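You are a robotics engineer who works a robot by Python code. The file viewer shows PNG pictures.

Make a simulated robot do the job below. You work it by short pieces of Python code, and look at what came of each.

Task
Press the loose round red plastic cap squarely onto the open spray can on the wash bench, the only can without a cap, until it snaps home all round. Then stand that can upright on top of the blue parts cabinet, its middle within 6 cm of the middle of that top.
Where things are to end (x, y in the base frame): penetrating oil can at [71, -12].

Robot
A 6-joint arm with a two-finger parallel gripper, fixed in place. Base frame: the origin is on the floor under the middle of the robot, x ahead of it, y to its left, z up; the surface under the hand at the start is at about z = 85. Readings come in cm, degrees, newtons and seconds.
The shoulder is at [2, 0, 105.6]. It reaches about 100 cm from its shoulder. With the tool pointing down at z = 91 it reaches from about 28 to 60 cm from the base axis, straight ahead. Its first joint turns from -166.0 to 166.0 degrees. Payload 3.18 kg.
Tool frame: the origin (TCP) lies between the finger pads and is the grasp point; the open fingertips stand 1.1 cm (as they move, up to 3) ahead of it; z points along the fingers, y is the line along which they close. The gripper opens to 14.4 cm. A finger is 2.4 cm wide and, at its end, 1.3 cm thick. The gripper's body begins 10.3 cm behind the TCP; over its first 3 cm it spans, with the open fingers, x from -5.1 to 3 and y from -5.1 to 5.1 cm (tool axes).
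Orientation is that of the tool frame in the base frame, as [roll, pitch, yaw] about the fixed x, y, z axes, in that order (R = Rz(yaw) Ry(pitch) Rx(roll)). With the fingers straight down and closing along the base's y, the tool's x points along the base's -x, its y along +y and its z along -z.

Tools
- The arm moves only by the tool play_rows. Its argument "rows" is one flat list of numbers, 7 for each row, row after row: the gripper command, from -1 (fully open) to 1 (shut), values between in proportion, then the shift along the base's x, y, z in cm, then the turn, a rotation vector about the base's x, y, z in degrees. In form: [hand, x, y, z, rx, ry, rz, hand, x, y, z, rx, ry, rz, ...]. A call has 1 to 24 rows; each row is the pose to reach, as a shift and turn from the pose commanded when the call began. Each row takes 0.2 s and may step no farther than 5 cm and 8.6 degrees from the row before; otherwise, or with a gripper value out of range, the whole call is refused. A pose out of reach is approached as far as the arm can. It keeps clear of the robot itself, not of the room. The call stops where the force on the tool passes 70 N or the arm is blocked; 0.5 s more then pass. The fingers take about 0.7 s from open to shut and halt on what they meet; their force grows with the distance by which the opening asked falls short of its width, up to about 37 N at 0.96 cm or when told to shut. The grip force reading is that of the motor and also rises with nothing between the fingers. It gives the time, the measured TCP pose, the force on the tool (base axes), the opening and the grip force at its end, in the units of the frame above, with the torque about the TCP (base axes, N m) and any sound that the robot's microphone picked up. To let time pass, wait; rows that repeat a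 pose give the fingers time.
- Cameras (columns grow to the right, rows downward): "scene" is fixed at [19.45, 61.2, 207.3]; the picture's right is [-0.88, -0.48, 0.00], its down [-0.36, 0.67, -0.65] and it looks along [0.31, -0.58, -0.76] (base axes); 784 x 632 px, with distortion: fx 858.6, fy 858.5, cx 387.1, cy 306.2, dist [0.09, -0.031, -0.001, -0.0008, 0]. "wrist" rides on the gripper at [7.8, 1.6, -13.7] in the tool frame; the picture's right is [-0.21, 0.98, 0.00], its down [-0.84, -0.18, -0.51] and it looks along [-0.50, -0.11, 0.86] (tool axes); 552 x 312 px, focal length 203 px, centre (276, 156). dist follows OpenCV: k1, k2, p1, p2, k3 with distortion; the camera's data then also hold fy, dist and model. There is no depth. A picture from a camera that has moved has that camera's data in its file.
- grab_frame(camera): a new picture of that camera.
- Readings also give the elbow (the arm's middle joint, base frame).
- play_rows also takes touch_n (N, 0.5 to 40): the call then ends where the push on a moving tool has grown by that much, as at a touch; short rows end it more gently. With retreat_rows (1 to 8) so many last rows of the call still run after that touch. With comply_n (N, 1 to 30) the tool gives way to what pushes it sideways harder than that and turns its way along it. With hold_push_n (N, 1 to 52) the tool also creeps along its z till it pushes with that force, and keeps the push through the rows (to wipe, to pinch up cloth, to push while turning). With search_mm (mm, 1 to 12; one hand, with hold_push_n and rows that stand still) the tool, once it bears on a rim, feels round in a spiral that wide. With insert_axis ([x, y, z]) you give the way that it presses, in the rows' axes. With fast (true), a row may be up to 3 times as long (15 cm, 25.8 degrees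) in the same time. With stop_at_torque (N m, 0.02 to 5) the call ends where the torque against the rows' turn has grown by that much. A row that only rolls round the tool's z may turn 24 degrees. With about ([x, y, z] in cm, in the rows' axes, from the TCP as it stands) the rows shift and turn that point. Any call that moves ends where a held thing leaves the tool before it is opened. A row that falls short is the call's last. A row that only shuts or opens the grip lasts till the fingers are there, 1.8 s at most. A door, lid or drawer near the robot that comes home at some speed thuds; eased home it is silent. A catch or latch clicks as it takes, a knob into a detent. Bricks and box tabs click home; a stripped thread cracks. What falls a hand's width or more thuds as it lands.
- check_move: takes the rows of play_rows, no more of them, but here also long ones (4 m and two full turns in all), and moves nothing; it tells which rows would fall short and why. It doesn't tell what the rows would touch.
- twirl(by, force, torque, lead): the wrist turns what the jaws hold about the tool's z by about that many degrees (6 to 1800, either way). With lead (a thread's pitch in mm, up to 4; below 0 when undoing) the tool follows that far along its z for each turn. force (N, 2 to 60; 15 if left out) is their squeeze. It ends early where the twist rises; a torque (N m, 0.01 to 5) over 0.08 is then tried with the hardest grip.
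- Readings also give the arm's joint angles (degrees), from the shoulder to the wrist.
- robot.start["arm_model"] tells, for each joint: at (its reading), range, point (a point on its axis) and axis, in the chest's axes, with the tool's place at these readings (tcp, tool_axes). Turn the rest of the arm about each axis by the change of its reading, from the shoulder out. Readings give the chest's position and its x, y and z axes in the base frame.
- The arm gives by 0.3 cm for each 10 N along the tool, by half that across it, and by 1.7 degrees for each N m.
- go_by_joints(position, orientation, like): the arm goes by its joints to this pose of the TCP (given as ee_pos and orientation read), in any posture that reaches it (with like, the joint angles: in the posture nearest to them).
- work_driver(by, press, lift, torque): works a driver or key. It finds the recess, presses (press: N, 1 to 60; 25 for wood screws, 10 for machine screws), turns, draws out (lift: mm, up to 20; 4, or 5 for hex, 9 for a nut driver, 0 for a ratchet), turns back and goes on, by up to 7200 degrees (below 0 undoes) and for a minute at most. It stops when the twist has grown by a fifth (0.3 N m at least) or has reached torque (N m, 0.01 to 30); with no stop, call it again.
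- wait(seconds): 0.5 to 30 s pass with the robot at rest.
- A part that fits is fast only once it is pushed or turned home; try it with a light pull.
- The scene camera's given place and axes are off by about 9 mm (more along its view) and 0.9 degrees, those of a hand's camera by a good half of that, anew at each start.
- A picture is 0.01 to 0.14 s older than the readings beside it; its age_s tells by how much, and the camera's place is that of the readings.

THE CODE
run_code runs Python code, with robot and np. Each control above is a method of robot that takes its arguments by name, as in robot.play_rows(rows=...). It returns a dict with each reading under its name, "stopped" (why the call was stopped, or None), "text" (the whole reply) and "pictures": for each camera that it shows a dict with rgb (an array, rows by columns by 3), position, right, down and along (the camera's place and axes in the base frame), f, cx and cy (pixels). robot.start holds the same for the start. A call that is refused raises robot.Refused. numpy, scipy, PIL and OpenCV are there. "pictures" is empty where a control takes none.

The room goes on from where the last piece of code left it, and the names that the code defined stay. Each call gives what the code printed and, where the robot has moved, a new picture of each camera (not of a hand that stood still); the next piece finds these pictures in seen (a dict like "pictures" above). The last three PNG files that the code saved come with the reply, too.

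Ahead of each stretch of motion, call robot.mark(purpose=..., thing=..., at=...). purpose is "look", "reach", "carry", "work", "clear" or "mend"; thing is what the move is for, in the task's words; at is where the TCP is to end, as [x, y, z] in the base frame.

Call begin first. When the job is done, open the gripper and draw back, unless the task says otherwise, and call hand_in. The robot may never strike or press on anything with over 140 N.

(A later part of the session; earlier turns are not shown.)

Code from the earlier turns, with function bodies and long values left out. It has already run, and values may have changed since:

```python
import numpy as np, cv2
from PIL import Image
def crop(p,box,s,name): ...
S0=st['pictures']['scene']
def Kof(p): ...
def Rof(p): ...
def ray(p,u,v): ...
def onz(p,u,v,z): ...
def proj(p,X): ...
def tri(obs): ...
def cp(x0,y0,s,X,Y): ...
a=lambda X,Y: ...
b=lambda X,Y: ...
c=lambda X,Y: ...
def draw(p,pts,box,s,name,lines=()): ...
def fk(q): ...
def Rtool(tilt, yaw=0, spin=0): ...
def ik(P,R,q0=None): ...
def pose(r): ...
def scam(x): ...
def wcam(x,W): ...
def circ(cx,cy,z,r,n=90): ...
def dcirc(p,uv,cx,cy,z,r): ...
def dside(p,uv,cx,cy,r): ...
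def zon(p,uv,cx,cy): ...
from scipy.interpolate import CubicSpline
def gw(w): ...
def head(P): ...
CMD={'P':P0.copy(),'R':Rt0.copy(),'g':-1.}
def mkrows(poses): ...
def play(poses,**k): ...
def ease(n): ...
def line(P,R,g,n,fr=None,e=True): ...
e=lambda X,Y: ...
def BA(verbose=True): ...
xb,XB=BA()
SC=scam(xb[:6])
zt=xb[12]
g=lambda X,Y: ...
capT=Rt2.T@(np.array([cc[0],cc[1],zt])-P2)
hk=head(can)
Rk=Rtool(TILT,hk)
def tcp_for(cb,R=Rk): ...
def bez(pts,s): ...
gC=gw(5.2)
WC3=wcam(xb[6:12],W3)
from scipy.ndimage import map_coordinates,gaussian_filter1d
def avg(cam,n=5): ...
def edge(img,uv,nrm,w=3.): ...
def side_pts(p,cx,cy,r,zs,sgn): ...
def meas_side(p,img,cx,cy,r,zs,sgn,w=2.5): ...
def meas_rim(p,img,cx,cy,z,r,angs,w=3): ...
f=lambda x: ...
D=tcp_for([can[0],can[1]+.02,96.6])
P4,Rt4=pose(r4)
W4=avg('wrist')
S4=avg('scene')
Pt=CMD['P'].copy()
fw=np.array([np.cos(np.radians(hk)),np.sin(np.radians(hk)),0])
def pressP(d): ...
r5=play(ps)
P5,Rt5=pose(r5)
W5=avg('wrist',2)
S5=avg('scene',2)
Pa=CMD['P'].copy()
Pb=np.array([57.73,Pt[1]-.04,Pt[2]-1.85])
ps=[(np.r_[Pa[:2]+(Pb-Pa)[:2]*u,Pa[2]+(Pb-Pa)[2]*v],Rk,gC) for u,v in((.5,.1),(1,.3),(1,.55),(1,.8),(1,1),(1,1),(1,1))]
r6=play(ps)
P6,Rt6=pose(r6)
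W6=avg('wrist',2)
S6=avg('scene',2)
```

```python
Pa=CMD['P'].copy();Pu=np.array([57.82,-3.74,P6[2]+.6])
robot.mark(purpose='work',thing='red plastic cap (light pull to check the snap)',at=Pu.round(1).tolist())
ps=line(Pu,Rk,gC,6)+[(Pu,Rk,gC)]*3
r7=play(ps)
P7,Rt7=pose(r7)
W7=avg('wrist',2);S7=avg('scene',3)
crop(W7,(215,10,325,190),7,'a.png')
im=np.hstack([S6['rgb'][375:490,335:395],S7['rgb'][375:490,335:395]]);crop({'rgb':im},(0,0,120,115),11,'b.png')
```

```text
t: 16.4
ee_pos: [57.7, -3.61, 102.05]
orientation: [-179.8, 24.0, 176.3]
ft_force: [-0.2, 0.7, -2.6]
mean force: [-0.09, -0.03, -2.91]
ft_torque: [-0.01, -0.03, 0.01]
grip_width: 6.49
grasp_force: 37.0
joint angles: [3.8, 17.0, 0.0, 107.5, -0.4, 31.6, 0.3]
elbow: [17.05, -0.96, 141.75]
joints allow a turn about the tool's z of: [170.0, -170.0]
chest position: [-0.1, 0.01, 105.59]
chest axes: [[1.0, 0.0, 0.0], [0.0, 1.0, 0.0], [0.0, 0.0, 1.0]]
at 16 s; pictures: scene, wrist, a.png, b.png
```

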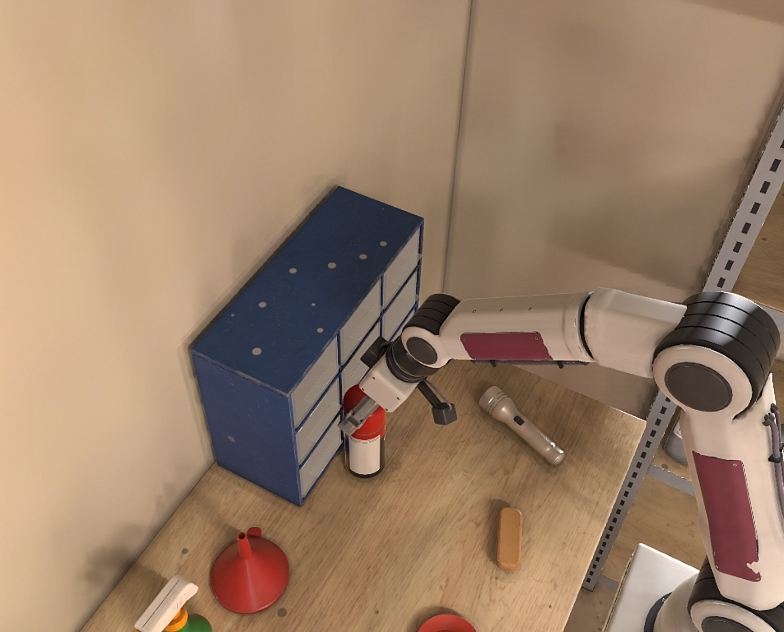

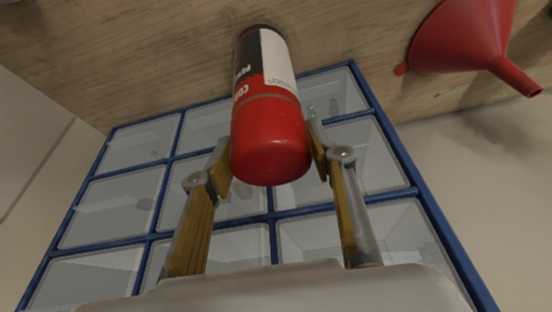

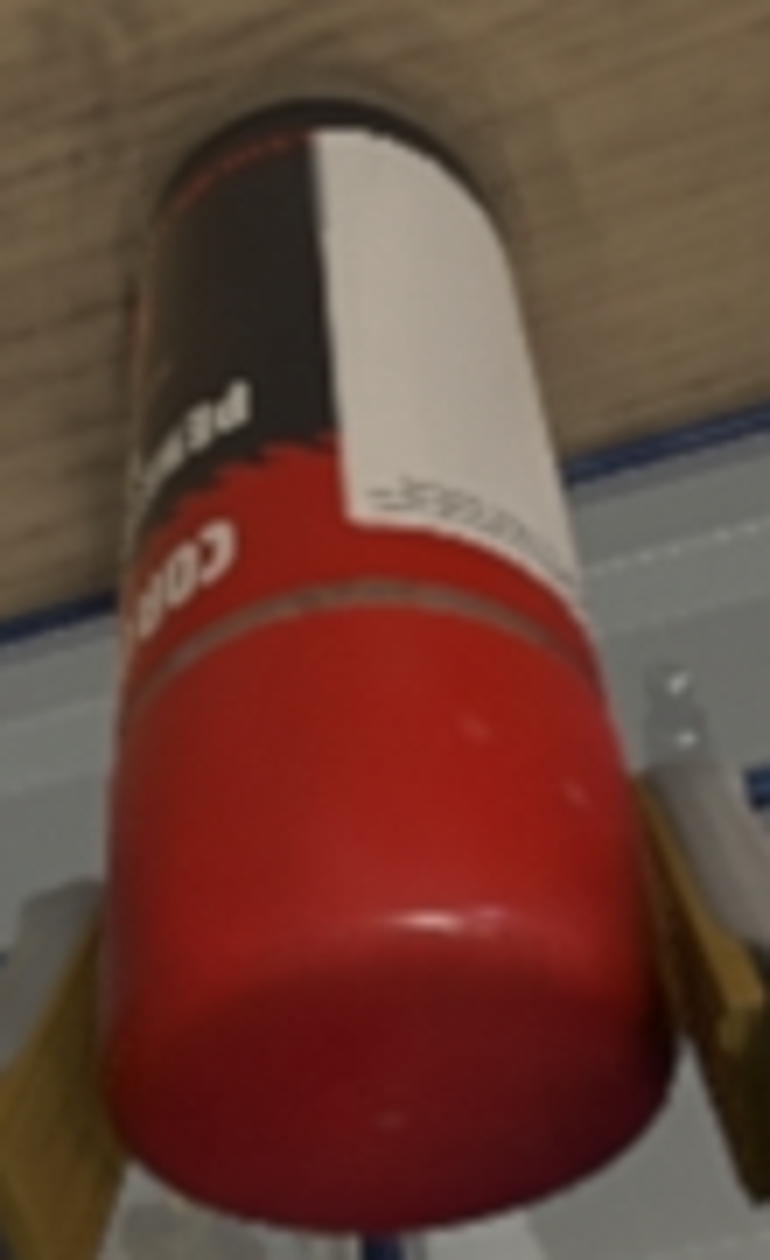

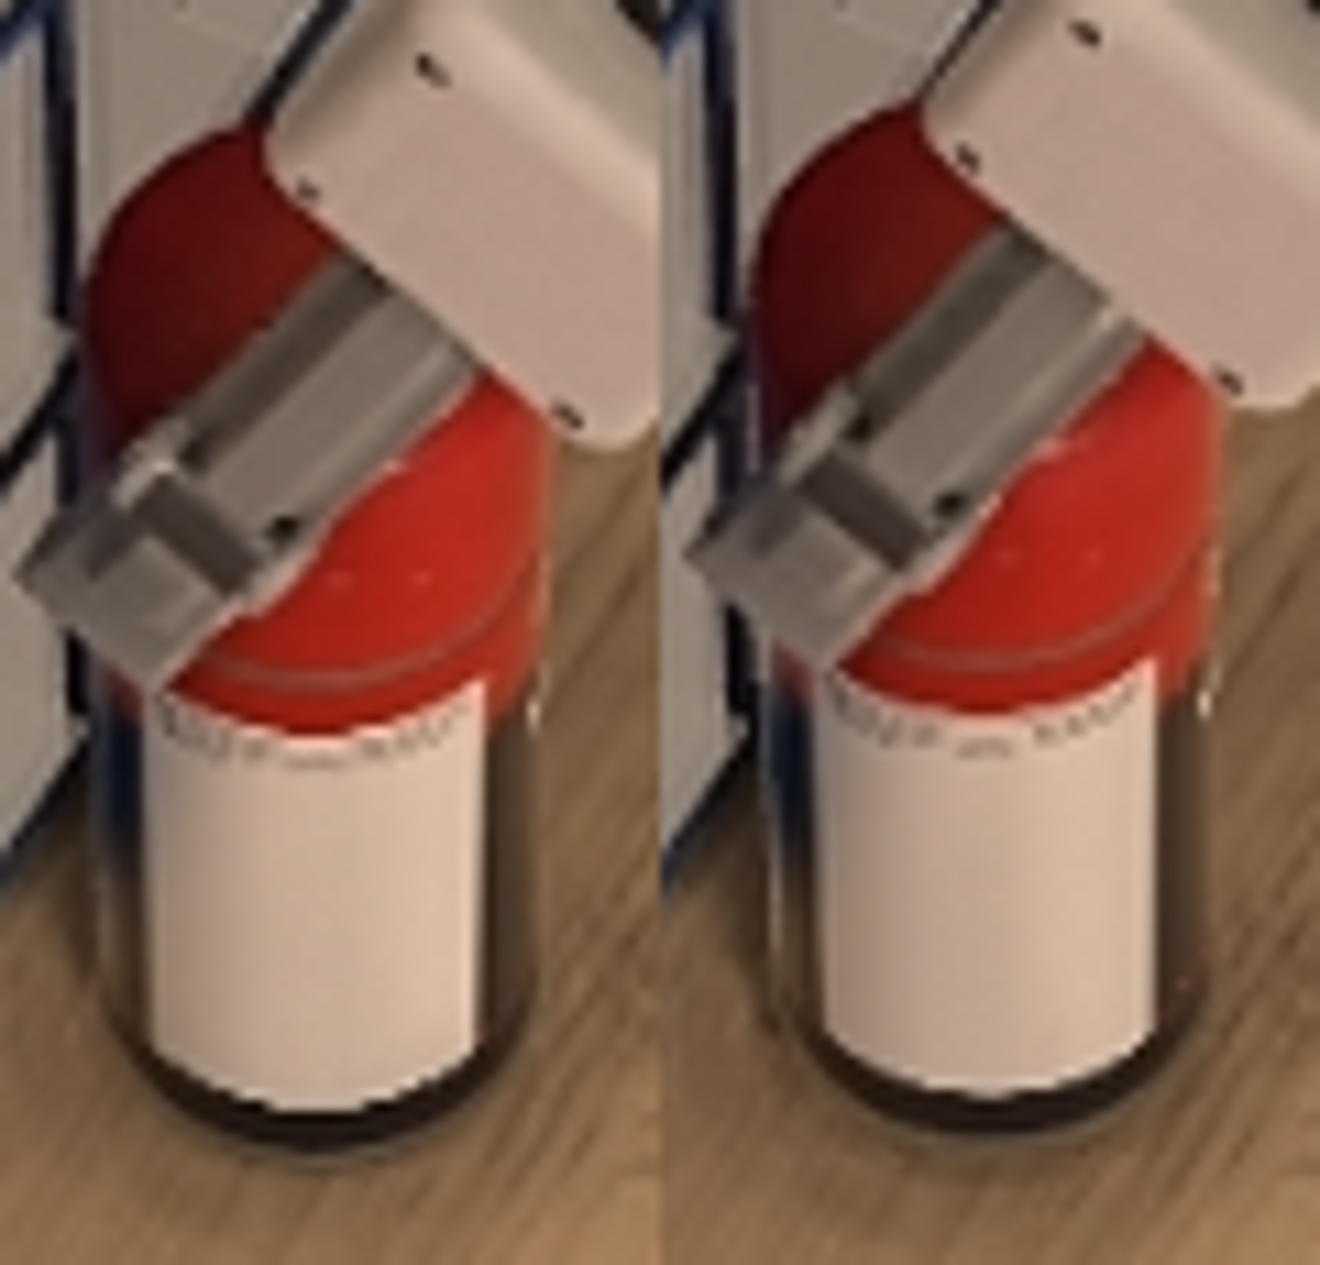

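```python
Pd=np.array([57.85,-3.74,P6[2]-.08])
cn=np.array([58.15,-3.75])
hk2=head(cn);Rb=Rtool(50,hk2)
GB=np.array([cn[0],cn[1],93.8])-1.0*Rb[:,2];print(GB)
ps=line(Pd,Rk,gC,3)+[(Pd,Rk,gw(7.5)),(Pd,Rk,gw(9.6))]
ps2=line(GB,Rb,gw(9.6),9,fr=(Pd,Rk,gw(9.6)))
print(robot.check_move(rows=mkrows(ps+ps2))['text'])
robot.mark(purpose='clear',thing='red plastic cap',at=Pd.round(1).tolist())
r8=play(ps)
if r8['stopped'] is None and r8['grip_width']>8.5:
    robot.mark(purpose='reach',thing='spray can',at=GB.round(1).tolist())
    r9=play(ps2)
W9=avg('wrist',2);S9=avg('scene',3)
crop(W9,(190,40,350,290),5,'a.png');crop(S9,(325,370,425,490),10,'b.png')
```

```text
[57.39 -3.7  94.44]
every row is in reach
t: 18.3
ee_pos: [57.79, -3.65, 101.25]
orientation: [-179.8, 24.0, 176.3]
ft_force: [0.2, 0.1, 0.1]
mean force: [0.04, -0.14, 0.01]
ft_torque: [0.0, -0.02, 0.0]
grip_width: 9.55
grasp_force: 0.1
joint angles: [3.6, 17.5, 0.0, 108.0, -0.6, 30.5, 0.6]
elbow: [17.56, -0.9, 142.2]
joints allow a turn about the tool's z of: [170.0, -170.0]
chest position: [-0.1, 0.01, 105.59]
chest axes: [[1.0, 0.0, 0.0], [0.0, 1.0, 0.0], [0.0, 0.0, 1.0]]
t: 20.5
ee_pos: [57.42, -3.71, 94.5]
orientation: [-179.6, 49.7, 176.3]
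ft_force: [-1.0, -0.2, 0.5]
ft_torque: [-0.01, -0.01, -0.01]
grip_width: 9.55
grasp_force: 0.1
joint angles: [3.7, 21.6, 0.0, 134.4, 0.6, -25.8, -0.6]
elbow: [20.16, -1.37, 140.75]
joints allow a turn about the tool's z of: [170.0, -170.0]
chest position: [-0.1, 0.01, 105.59]
chest axes: [[1.0, 0.0, 0.0], [0.0, 1.0, 0.0], [0.0, 0.0, 1.0]]
at 21 s; pictures: scene, wrist, a.png, b.png
```

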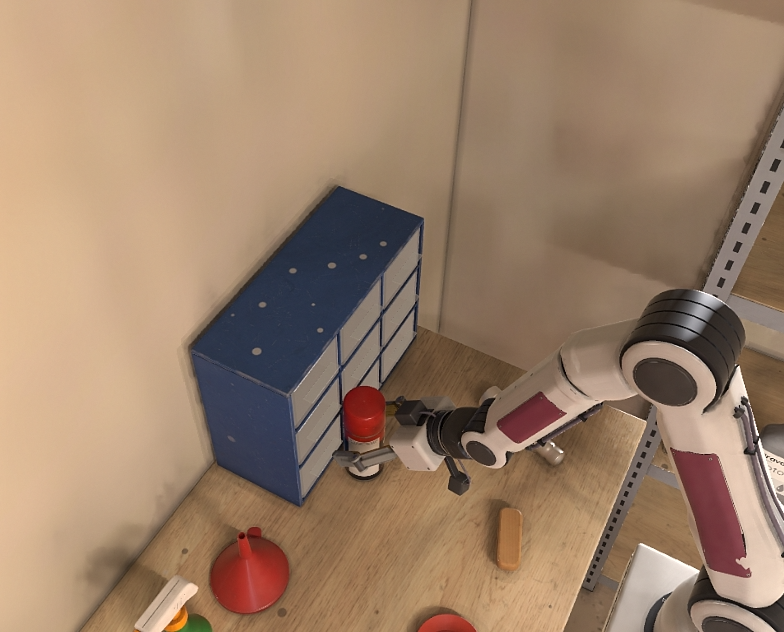

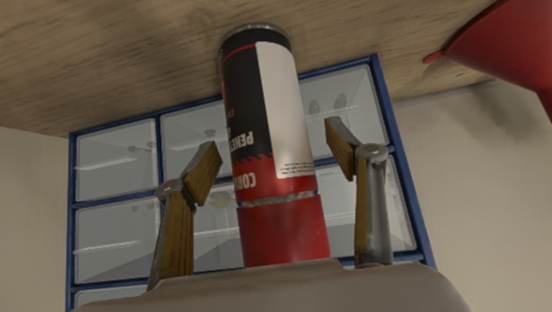

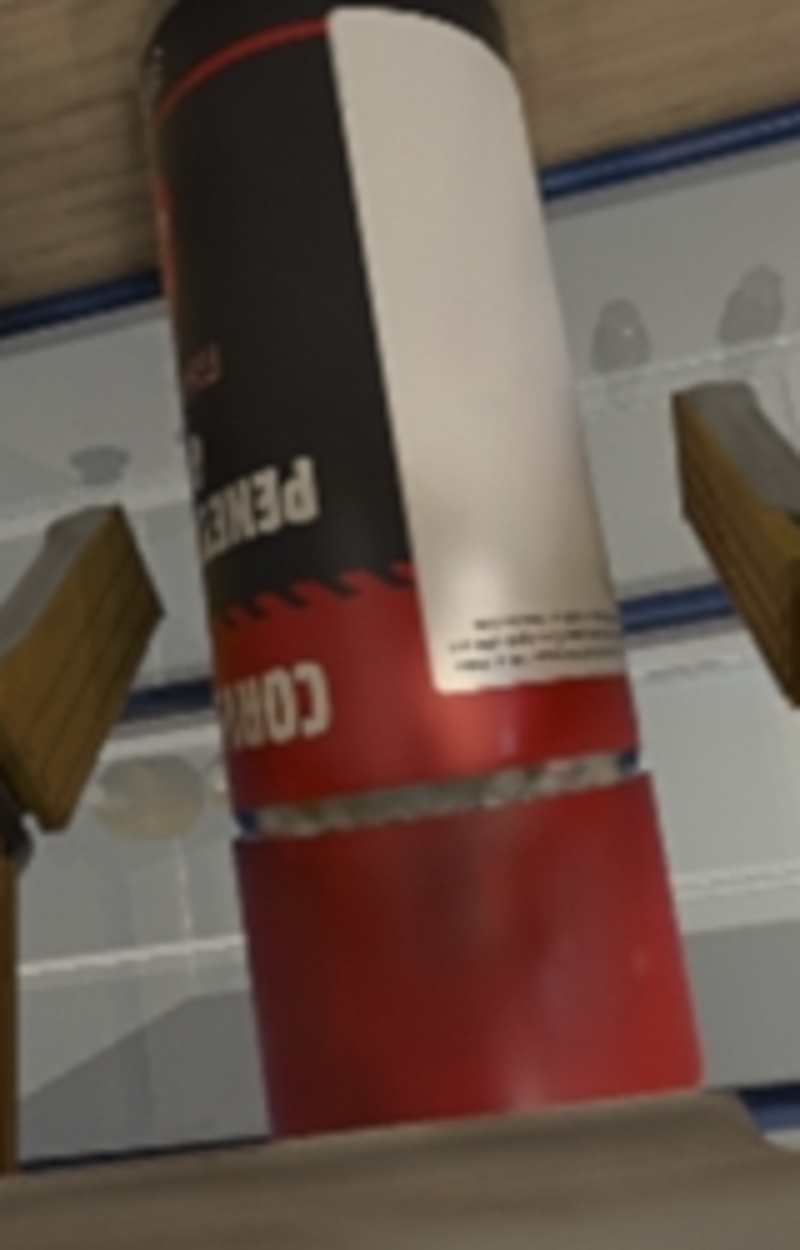

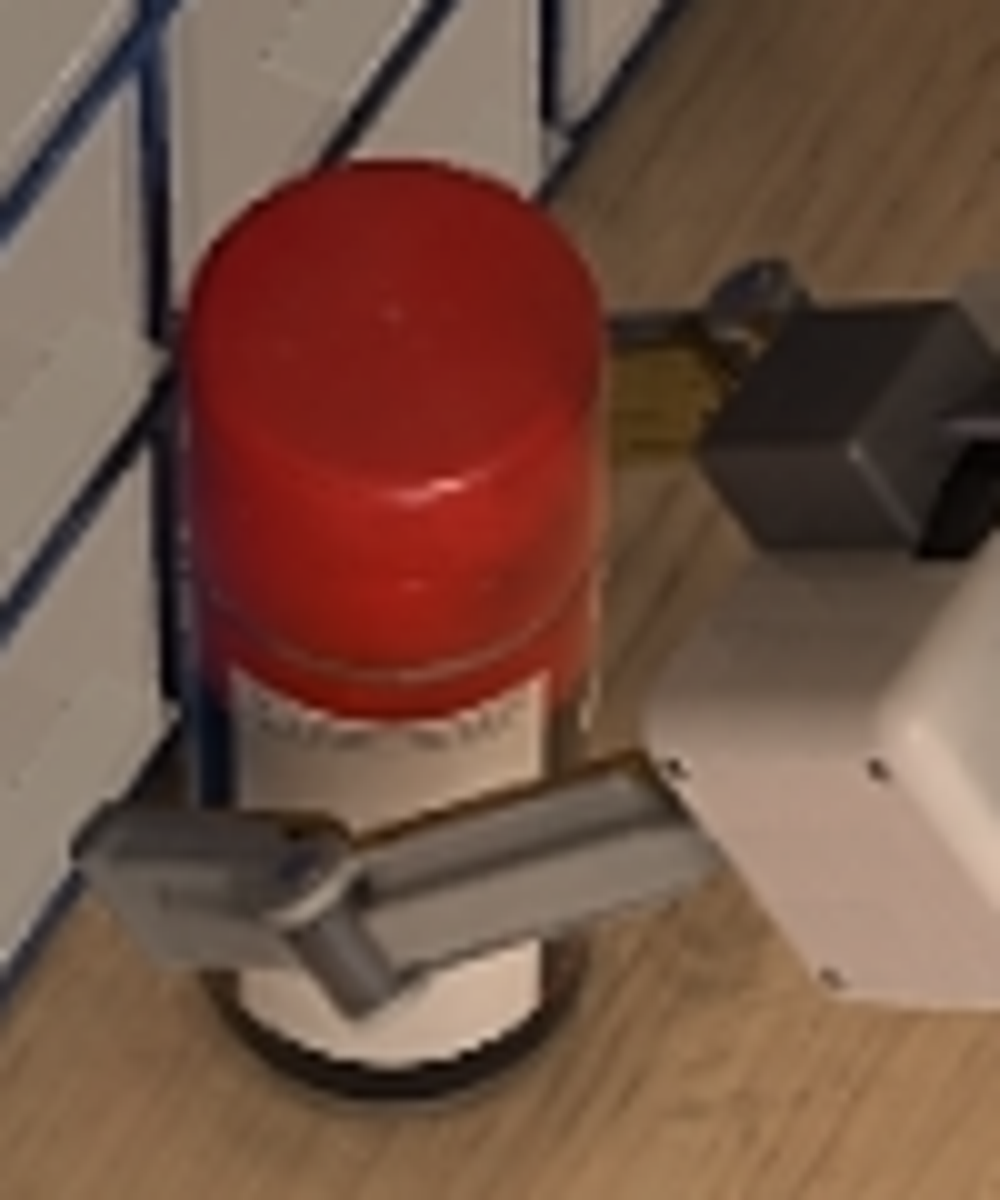

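```python
P9,Rt9=pose(r9);WC9=wcam(xb[6:12],W9);img=W9['f_rgb']
for sgn in(1,-1):
    print(sgn,'can',meas_side(WC9,img,*cn,3.25,np.arange(87,97.5,1.),sgn,4)[0],'cap',meas_side(WC9,img,*cn,3.25,np.arange(98.5,101.6,.5),sgn,4)[0])
def band(p,img,angs):
    for t in angs:
        zs=np.arange(96.8,99,.02);X=np.c_[np.full(len(zs),cn[0]+3.25*np.cos(np.radians(t))),np.full(len(zs),cn[1]+3.25*np.sin(np.radians(t))),zs];uv=proj(p,X)
        v=np.stack([map_coordinates(img[...,k],[uv[:,1],uv[:,0]],order=1) for k in range(3)],1);q=v[:,1]/v.sum(1)
        m=q>(q.max()+np.median(q))/2;print(t,round(zs[m].min(),2),round(zs[m].max(),2),'width',round(np.ptp(zs[m]),2))
band(WC9,img,range(110,245,15))
print('cap top centre',zon(SC,cp(325,370,10,392,314),*cn), onz(SC,*cp(325,370,10,392,314),102.45))
im=np.array(Image.fromarray(W9['rgb']).crop((225,170,340,230)).resize((1380,720),Image.BICUBIC))[::-1,::-1];Image.fromarray(im).save('a.png')
for z in (113.6,113.9,114.2):
  q=np.array([onz(SC,*c(*q),z) for q in [(357,707),(66,573),(507,78),(762,175)]]);print(z,q[:,:2].ravel(),q.mean(0))
print(XB['cabc'],tri([(SC,*c(357,707)),(WC3,481,284)]))
```

```text
1 can [3.02 3.01 3.23 3.16 3.19 2.98 3.18 3.19 3.19 3.23 3.21] cap [3.25 3.24 3.24 3.23 3.22 3.22 3.22]
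-1 can [3.3  3.31 3.27 3.27 3.25 3.14 3.27 3.26 3.26 3.25 3.21] cap [3.26 3.24 3.22 3.21 3.2  3.2  3.18]
110 97.58 97.96 width 0.38
125 97.52 97.98 width 0.46
140 97.52 97.96 width 0.44
155 97.54 97.98 width 0.44
170 97.56 97.94 width 0.38
185 97.52 97.94 width 0.42
200 97.52 97.96 width 0.44
215 97.5 97.9 width 0.4
230 97.56 97.92 width 0.36
cap top centre [ 58.06  -3.8  102.24] [ 57.99  -3.67 102.45]
113.6 [ 63.18   7.25  79.03   7.34  79.28 -32.84  63.34 -32.74] [ 71.21 -12.74 113.6 ]
113.9 [ 63.05   7.42  78.84   7.52  79.09 -32.54  63.2  -32.44] [ 71.05 -12.51 113.9 ]
114.2 [ 62.91   7.6   78.65   7.69  78.91 -32.24  63.06 -32.14] [ 70.88 -12.27 114.2 ]
[63.09  7.9  84.89] (array([ 62.79,   7.68, 114.76]), [np.float64(0.22688493621964084), np.float64(0.22688493621965877)])
at 21 s; pictures: a.png
```

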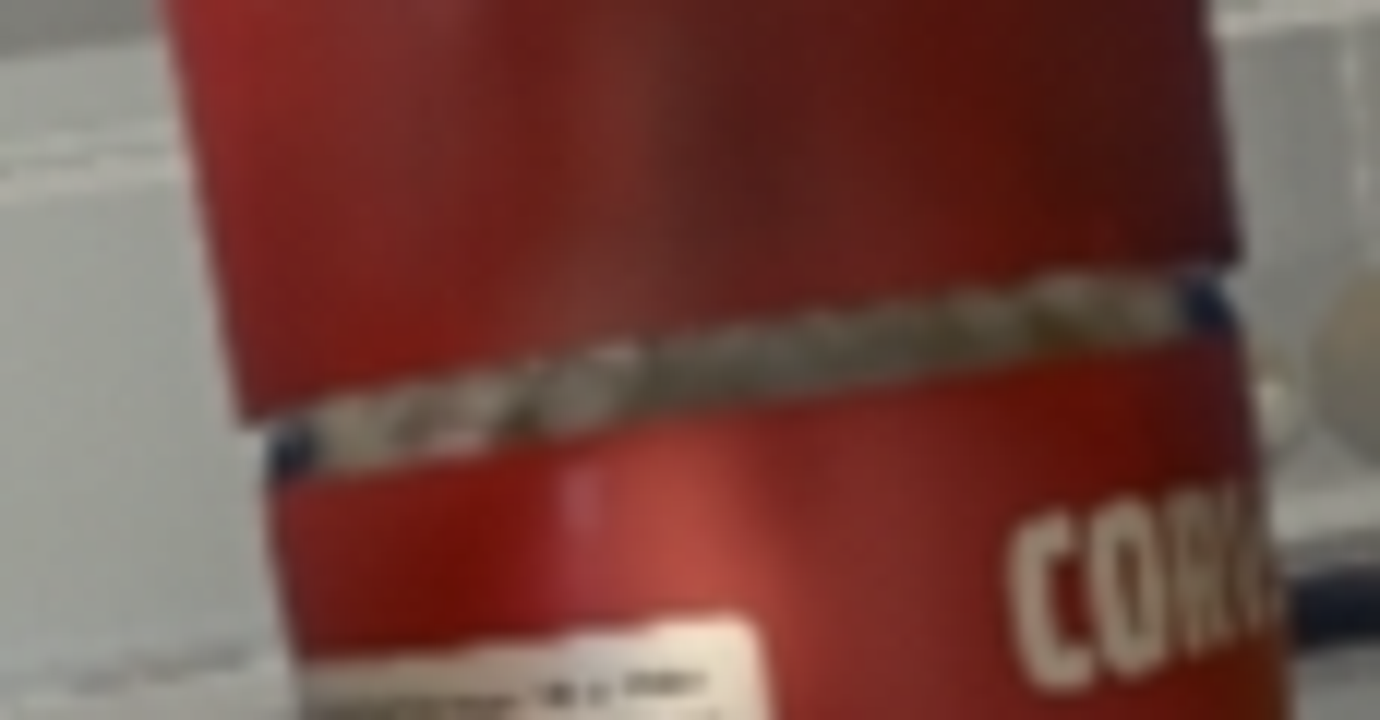

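```python
gK=gw(5.1)
goal=np.array([71.0,-12.2]);hg=head(goal);Rg=Rtool(50,hg)
canT=Rb.T@(np.array([*cn,zt])-GB)
HV=np.array([*goal,115.7])-Rg@canT;print(HV)
wp=np.array([GB,[56.3,-3.65,97.3],[55.0,-3.8,105],[54.5,-4.3,115],[55.0,-5.1,123],[57.8,-6.6,127.2],[63,-9.0,127.9],[68,-11.1,126.7],HV])
sl=np.r_[0,np.cumsum(np.linalg.norm(np.diff(wp,axis=0),axis=1))];cs=CubicSpline(sl,wp,bc_type='natural')
carry=[];q=None;prev=GB
for s in ease(22):
    P=cs(s*sl[-1]);R=Rtool(50,head(P));carry.append((P,R,gK));q,e_=ik(P,R,q);cbm=P+R@canT
    print(P,round(np.linalg.norm(P-prev),1),'front',round(cbm[0]+3.25,1),'bottom',round(cbm[2],1),q[[0,1,3,4,5,6]],e_);prev=P
print(robot.check_move(rows=mkrows(carry))['text'])
```

```text
[ 70.25 -12.07 125.25]
[57.06 -3.68 95.24] 0.9 front 61.1 bottom 85.7 [  3.84  20.18 134.73  -0.04 -24.91   0.02] 0.0
[56.61 -3.66 96.41] 1.2 front 60.6 bottom 86.9 [  3.85  18.07 135.09  -0.04 -23.16   0.02] 0.0
[56.11 -3.65 97.91] 1.6 front 60.1 bottom 88.4 [  3.87  15.44 135.29  -0.05 -20.73   0.02] 0.0
[55.67 -3.66 99.75] 1.9 front 59.7 bottom 90.2 [  3.91  12.45 135.08  -0.05 -17.53   0.03] 0.0
[ 55.31  -3.7  101.89] 2.2 front 59.3 bottom 92.3 [  3.98   9.27 134.34  -0.07 -13.61   0.05] 0.0
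[ 55.06  -3.77 104.27] 2.4 front 59.1 bottom 94.7 [  4.08   6.1  133.    -0.1   -9.1    0.08] 0.0
[ 54.87  -3.88 106.85] 2.6 front 58.9 bottom 97.3 [  4.21   3.09 131.11  -0.21  -4.2    0.19] 0.0
[ 54.73  -4.01 109.58] 2.7 front 58.7 bottom 100.0 [  4.36   0.35 128.71   0.94   0.94  -0.96] 0.0
[ 54.61  -4.16 112.41] 2.8 front 58.6 bottom 102.9 [  4.53  -2.07 125.86   0.14   6.21  -0.16] 0.0
[ 54.48  -4.32 115.34] 2.9 front 58.5 bottom 105.8 [  4.71  -4.14 122.6    0.07  11.54  -0.09] 0.0
[ 54.39  -4.5  118.3 ] 3.0 front 58.4 bottom 108.8 [  4.92  -5.76 118.92   0.05  16.84  -0.07] 0.0
[ 54.6   -4.8  121.25] 3.0 front 58.6 bottom 111.7 [  5.23  -6.49 114.51   0.04  21.98  -0.05] 0.0
[ 55.4   -5.34 124.08] 3.0 front 59.4 bottom 114.5 [  5.72  -5.92 109.09   0.03  26.83  -0.04] 0.0
[ 56.9   -6.15 126.45] 2.9 front 60.9 bottom 116.9 [  6.4   -3.92 103.04   0.02  30.88  -0.04] 0.0
[ 58.97  -7.17 127.72] 2.6 front 63.0 bottom 118.2 [ 7.17 -0.8  97.57  0.02 33.24 -0.03] 0.0
[ 61.33  -8.26 128.  ] 2.6 front 65.3 bottom 118.5 [ 7.93  2.82 92.99  0.02 34.19 -0.03] 0.0
[ 63.62  -9.27 127.84] 2.5 front 67.6 bottom 118.3 [ 8.55  6.37 88.98  0.02 34.65 -0.03] 0.0
[ 65.62 -10.11 127.52] 2.2 front 69.6 bottom 118.0 [ 9.03  9.53 85.5   0.02 34.97 -0.03] 0.0
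[ 67.29 -10.8  127.02] 1.9 front 71.3 bottom 117.5 [ 9.39 12.18 82.82  0.01 35.   -0.03] 0.0
[ 68.6  -11.35 126.37] 1.6 front 72.6 bottom 116.8 [ 9.67 14.29 81.02  0.01 34.69 -0.03] 0.0
[ 69.58 -11.78 125.72] 1.2 front 73.6 bottom 116.2 [ 9.88 15.89 79.85  0.01 34.26 -0.03] 0.0
[ 70.25 -12.07 125.25] 0.9 front 74.2 bottom 115.7 [10.03 17.   79.07  0.01 33.93 -0.03] 0.0
every row is in reach
at 21 s; pictures: scene, wrist
```

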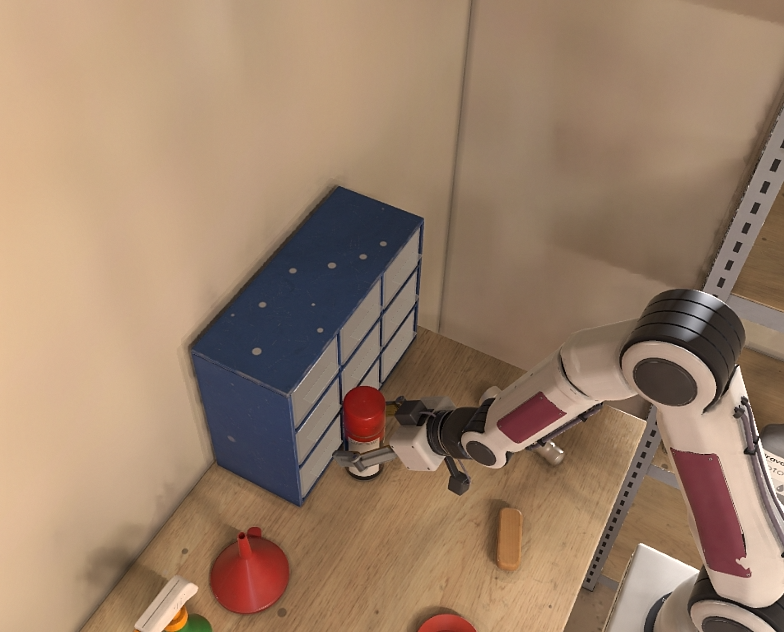

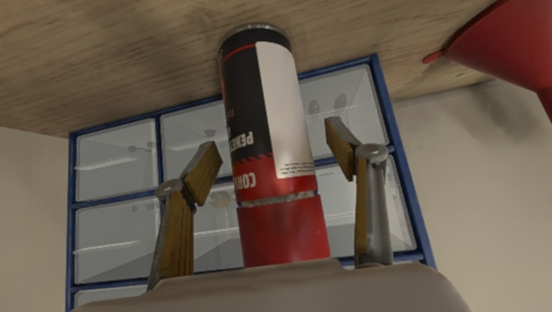

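```python
r10=play([(GB,Rb,gw(7.4)),(GB,Rb,gK),(GB,Rb,gK)])
if r10['stopped'] is None and 6.1<r10['grip_width']<6.8 and r10['grasp_force']>25:
    P10,Rt10=pose(r10)
    robot.mark(purpose='carry',thing='spray can',at=[70.25,-12.07,123.6])
    r11=play(carry)
    P11,Rt11=pose(r11);axK=Rt10.T@[0,0,1];print('bottom',P11+Rt11@(Rt10.T@(np.array([*cn,zt])-P10)),'axis',np.degrees(Rt11@axK))
```

```text
t: 21.9
ee_pos: [57.39, -3.69, 94.47]
orientation: [-179.8, 49.9, 176.3]
ft_force: [-0.7, -0.2, 0.3]
mean force: [-0.03, 0.04, 0.31]
ft_torque: [0.04, -0.06, -0.01]
grip_width: 6.48
grasp_force: 37.2
joint angles: [3.8, 21.6, 0.0, 134.6, 0.0, -26.2, -0.1]
elbow: [20.16, -1.37, 140.75]
joints allow a turn about the tool's z of: [170.0, -170.0]
chest position: [-0.1, 0.01, 105.59]
chest axes: [[1.0, 0.0, 0.0], [0.0, 1.0, 0.0], [0.0, 0.0, 1.0]]
t: 26.9
ee_pos: [70.27, -12.16, 125.12]
orientation: [179.7, 50.1, 170.1]
ft_force: [-0.8, 0.3, -3.3]
ft_torque: [0.0, -0.01, 0.0]
grip_width: 6.48
grasp_force: 37.1
joint angles: [10.3, 16.8, 0.0, 79.6, 0.8, 33.5, -0.9]
elbow: [16.42, -2.7, 142.1]
joints allow a turn about the tool's z of: [170.0, -170.0]
chest position: [-0.09, 0.01, 105.59]
chest axes: [[1.0, 0.0, -0.0001], [0.0, 1.0, 0.0], [0.0001, 0.0, 1.0]]
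bottom [ 71.06 -12.25 115.55] axis [-0.25 -0.28 57.29]
at 27 s; pictures: scene, wrist
```

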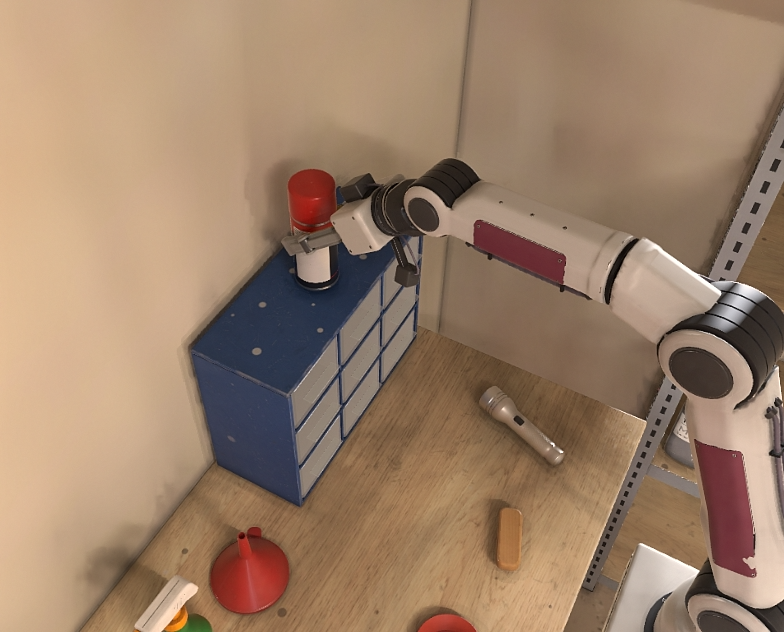

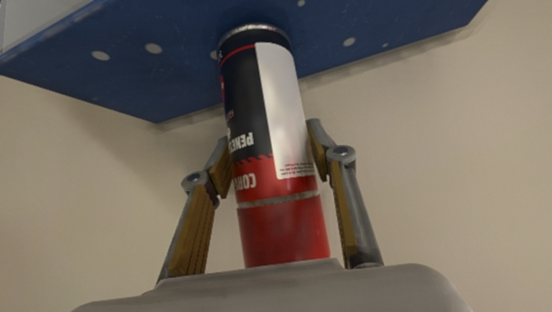

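```python
ps=[(HV-[0,0,d],Rg,gK) for d in np.arange(.25,2.8,.22)]
r12=play(ps,touch_n=4)
P12,Rt12=pose(r12);print('bottom',P12+Rt12@(Rt10.T@(np.array([*cn,zt])-P10)),'axis',np.degrees(Rt12@axK))
print(robot.wait(seconds=0.5)['text'])
```

```text
t: 28.6
ee_pos: [70.2, -12.02, 124.52]
orientation: [179.8, 50.1, 170.2]
ft_force: [0.0, 0.7, -1.8]
ft_torque: [0.01, 0.02, 0.01]
grip_width: 6.48
grasp_force: 36.5
joint angles: [10.2, 16.8, 0.0, 80.8, 0.7, 32.5, -0.8]
elbow: [16.42, -2.7, 142.1]
joints allow a turn about the tool's z of: [170.0, -170.0]
chest position: [-0.1, 0.01, 105.59]
chest axes: [[1.0, 0.0, 0.0], [0.0, 1.0, 0.0], [0.0, 0.0, 1.0]]
stopped in row 6: the force on the tool changed by as much as was asked; the commanded pose now lies on the row's line, as far along as the tool got
bottom [ 70.99 -12.12 114.95] axis [-0.24 -0.22 57.29]
t: 29.2
ee_pos: [70.19, -12.03, 124.52]
orientation: [179.8, 50.1, 170.1]
ft_force: [0.6, -0.8, -3.4]
mean force: [-0.06, -0.02, -2.76]
ft_torque: [-0.01, 0.01, -0.01]
grip_width: 6.48
grasp_force: 36.4
joint angles: [10.2, 16.7, 0.0, 80.8, 0.8, 32.5, -0.9]
elbow: [16.42, -2.7, 142.1]
chest position: [-0.09, 0.01, 105.59]
chest axes: [[1.0, 0.0, -0.0001], [0.0, 1.0, 0.0], [0.0001, 0.0, 1.0]]
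at 29 s; pictures: scene, wrist
```

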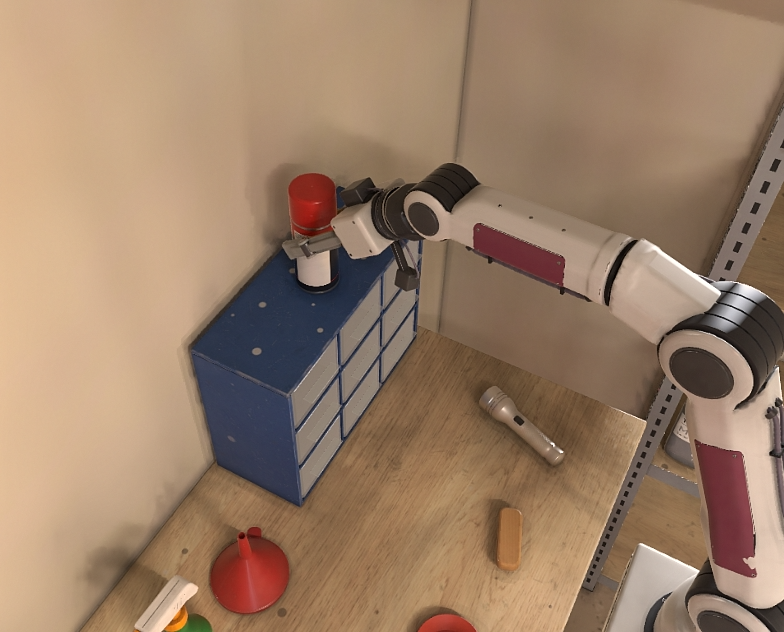

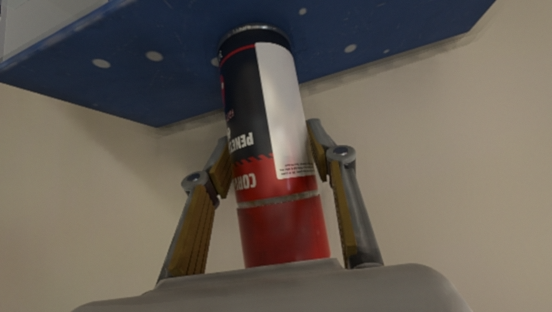

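```python
W12=seen['wrist'];WC12=wcam(xb[6:12],W12)
for su,wu in((c(485,316),(155,56)),(c(579,290),(101,63)),(c(277,434),(350,48.5))): print(tri([(SC,*su),(WC12,*wu)]))
CMD.update(P=np.array([HV[0],HV[1],P12[2]]),R=Rg,g=gK)
Q=CMD['P']-[0,0,.22]
r13=play([(Q+[0,0,.1],Rg,gK),(Q,Rg,gK),(Q,Rg,gK),(Q,Rg,gK)])
```

```text
(array([ 74.58, -24.51, 106.74]), [np.float64(1.978619940968437), np.float64(1.978619940968455)])
(array([ 64.15, -17.7 , 118.17]), [np.float64(1.6735680307033312), np.float64(1.6735680307033403)])
(array([ 74.75,  -3.71, 114.96]), [np.float64(0.10539619813880974), np.float64(0.10539619813881806)])
t: 30.0
ee_pos: [70.21, -12.01, 124.45]
orientation: [179.9, 50.2, 170.3]
ft_force: [0.7, 0.9, 1.5]
mean force: [0.31, -0.06, 0.76]
ft_torque: [-0.03, 0.03, 0.0]
grip_width: 6.48
grasp_force: 36.8
joint angles: [10.2, 16.6, 0.0, 81.0, 0.6, 32.2, -0.8]
elbow: [16.73, -2.59, 141.99]
joints allow a turn about the tool's z of: [170.0, -170.0]
chest position: [-0.1, 0.01, 105.59]
chest axes: [[1.0, 0.0, 0.0], [0.0, 1.0, 0.0], [0.0, 0.0, 1.0]]
at 30 s; pictures: scene, wrist
```

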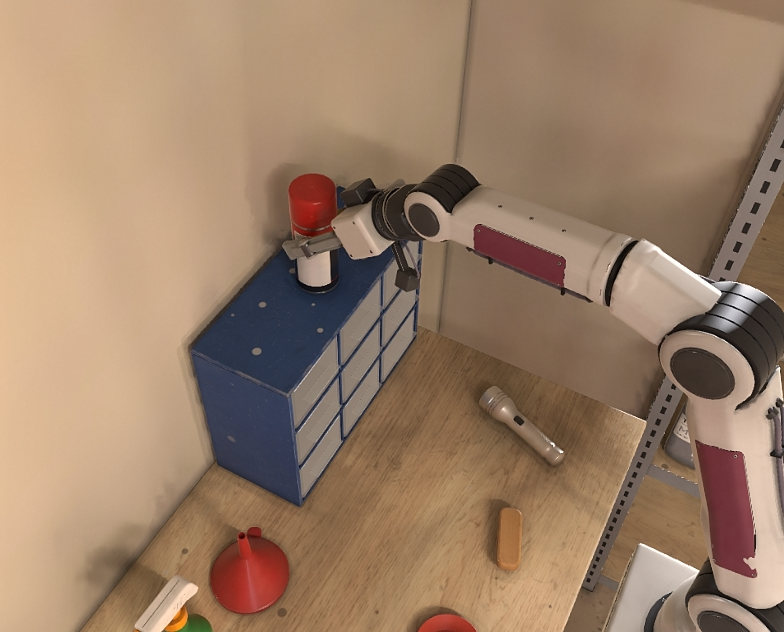

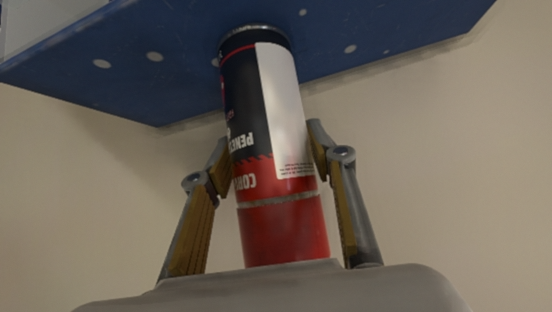

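```python
fwg=np.array([np.cos(np.radians(hg)),np.sin(np.radians(hg)),0])
E=Q-13*fwg+[0,0,3.5]
ps=[(Q,Rg,gw(7.5)),(Q,Rg,gw(10.5))]+line(E,Rg,-1.,8,fr=(Q,Rg,gw(10.5)))
print(robot.check_move(rows=mkrows(ps))['text'])
robot.mark(purpose='clear',thing='spray can',at=E.round(1).tolist())
r14=play(ps)
S14=avg('scene',3);W14=avg('wrist',2)
draw(SC|{'rgb':S14['rgb']},[],(270,155,370,305),8,'a.png',[circ(71,-12.1,114.9,3.25),circ(71,-12.1,132.4,3.0)])
crop(W14,(200,60,350,280),5,'b.png')
d=np.abs(S14['rgb'].astype(int)-S0['rgb']).max(2);Image.fromarray(np.clip(d*3,0,255).astype(np.uint8)).save('c.png')
q=np.array([onz(SC,*c(*q),114.9) for q in [(357,707),(66,573),(507,78),(762,175)]]);print(q.mean(0))
```

```text
every row is in reach
t: 33.9
ee_pos: [57.55, -9.73, 127.68]
orientation: [-180.0, 50.2, 170.4]
ft_force: [-0.2, 0.1, -0.4]
ft_torque: [0.02, -0.04, -0.04]
grip_width: 14.16
grasp_force: 0.1
joint angles: [10.1, -2.5, 0.0, 99.4, 0.4, 33.0, -0.6]
elbow: [4.04, -0.32, 144.97]
joints allow a turn about the tool's z of: [170.0, -170.0]
chest position: [-0.1, 0.01, 105.59]
chest axes: [[1.0, 0.0, 0.0], [0.0, 1.0, 0.0], [0.0, 0.0, 1.0]]
[ 70.5  -11.72 114.9 ]
at 34 s; pictures: scene, wrist, a.png, b.png, c.png
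```

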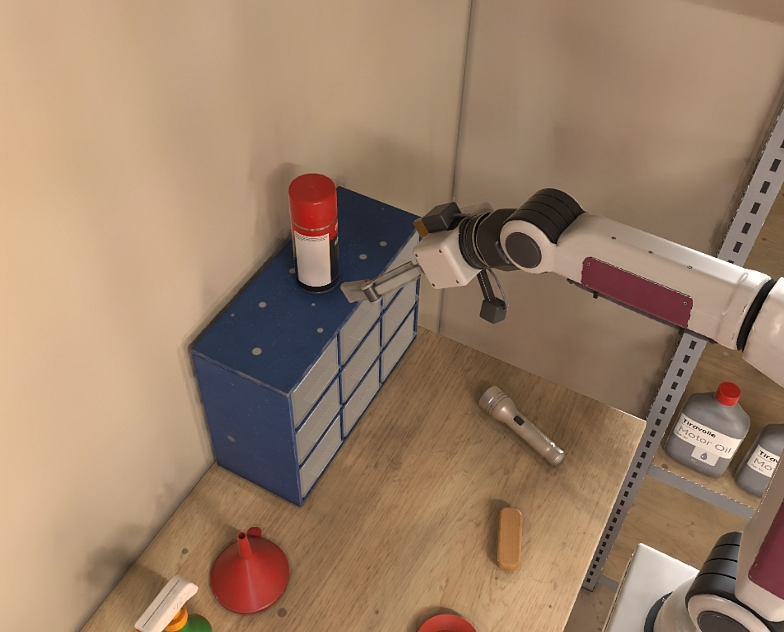

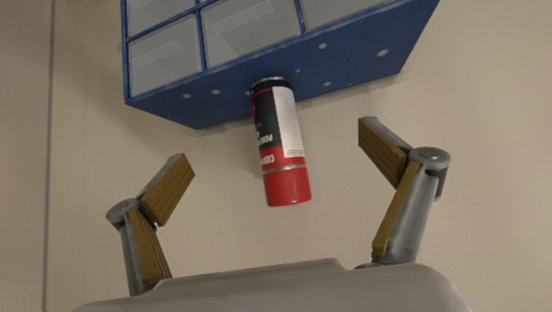

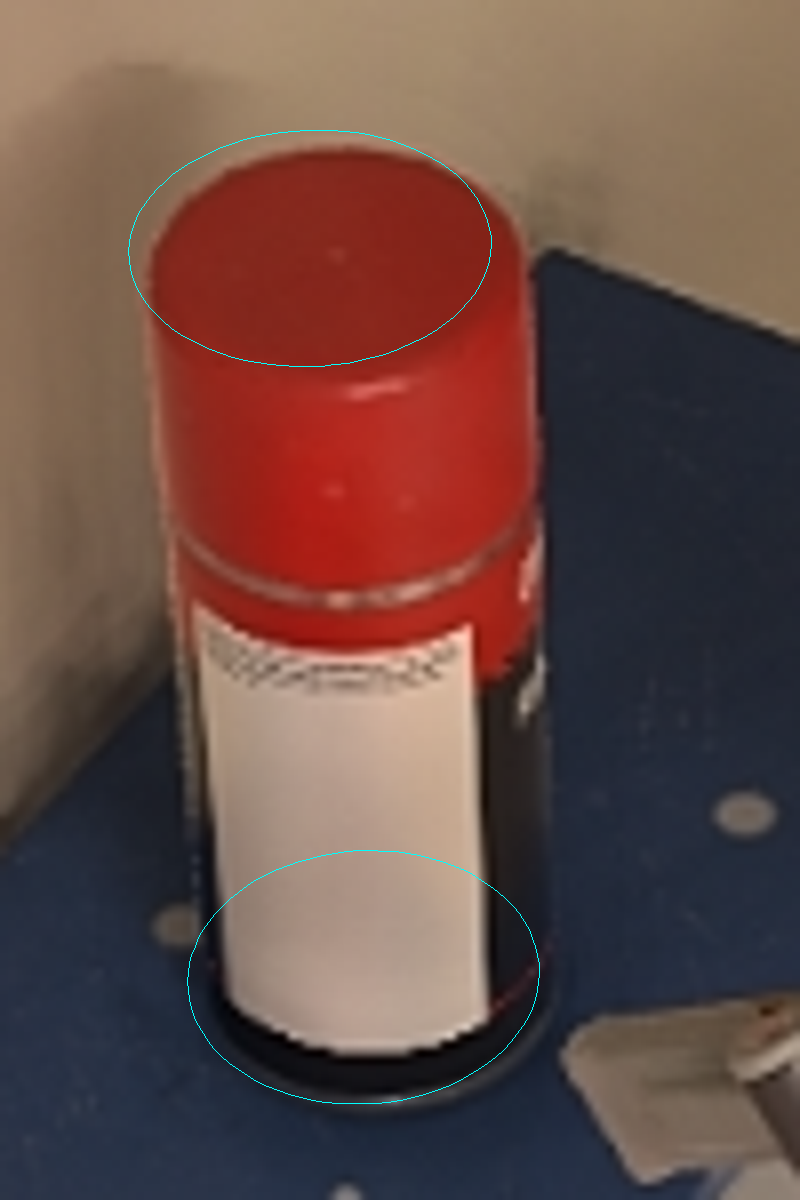

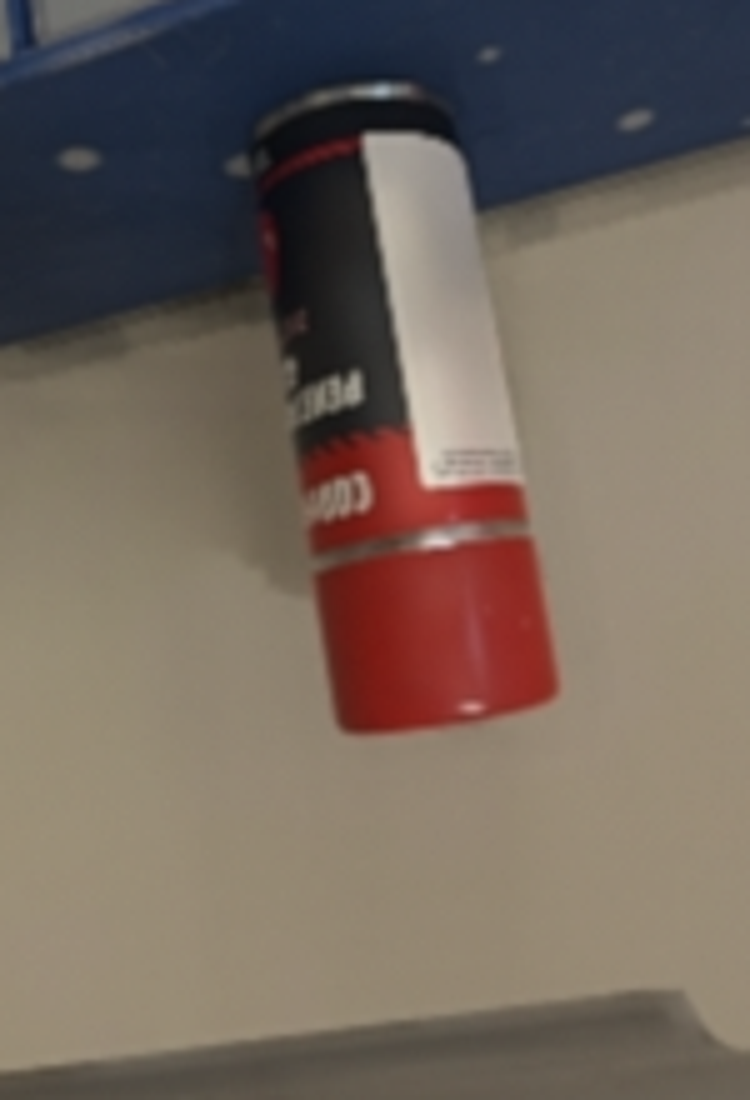

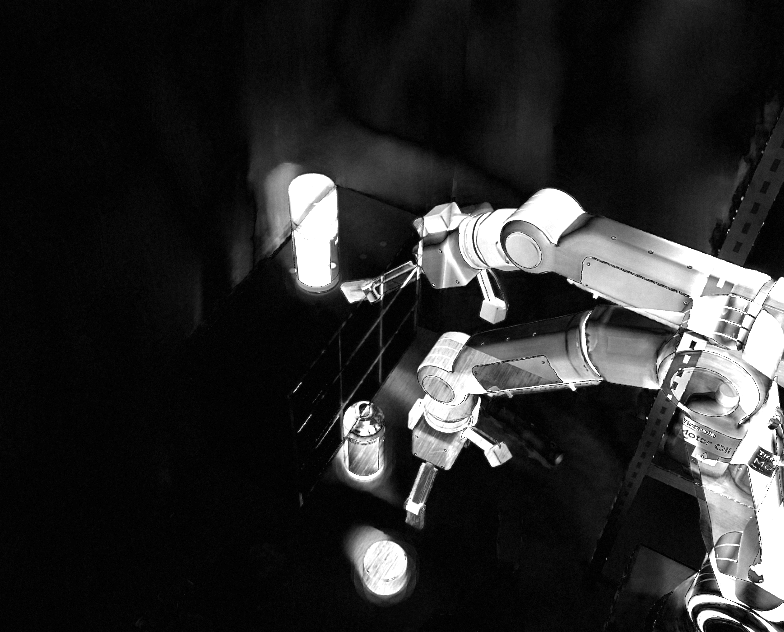

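Request:
hand_in()

```text
Handed in.
```

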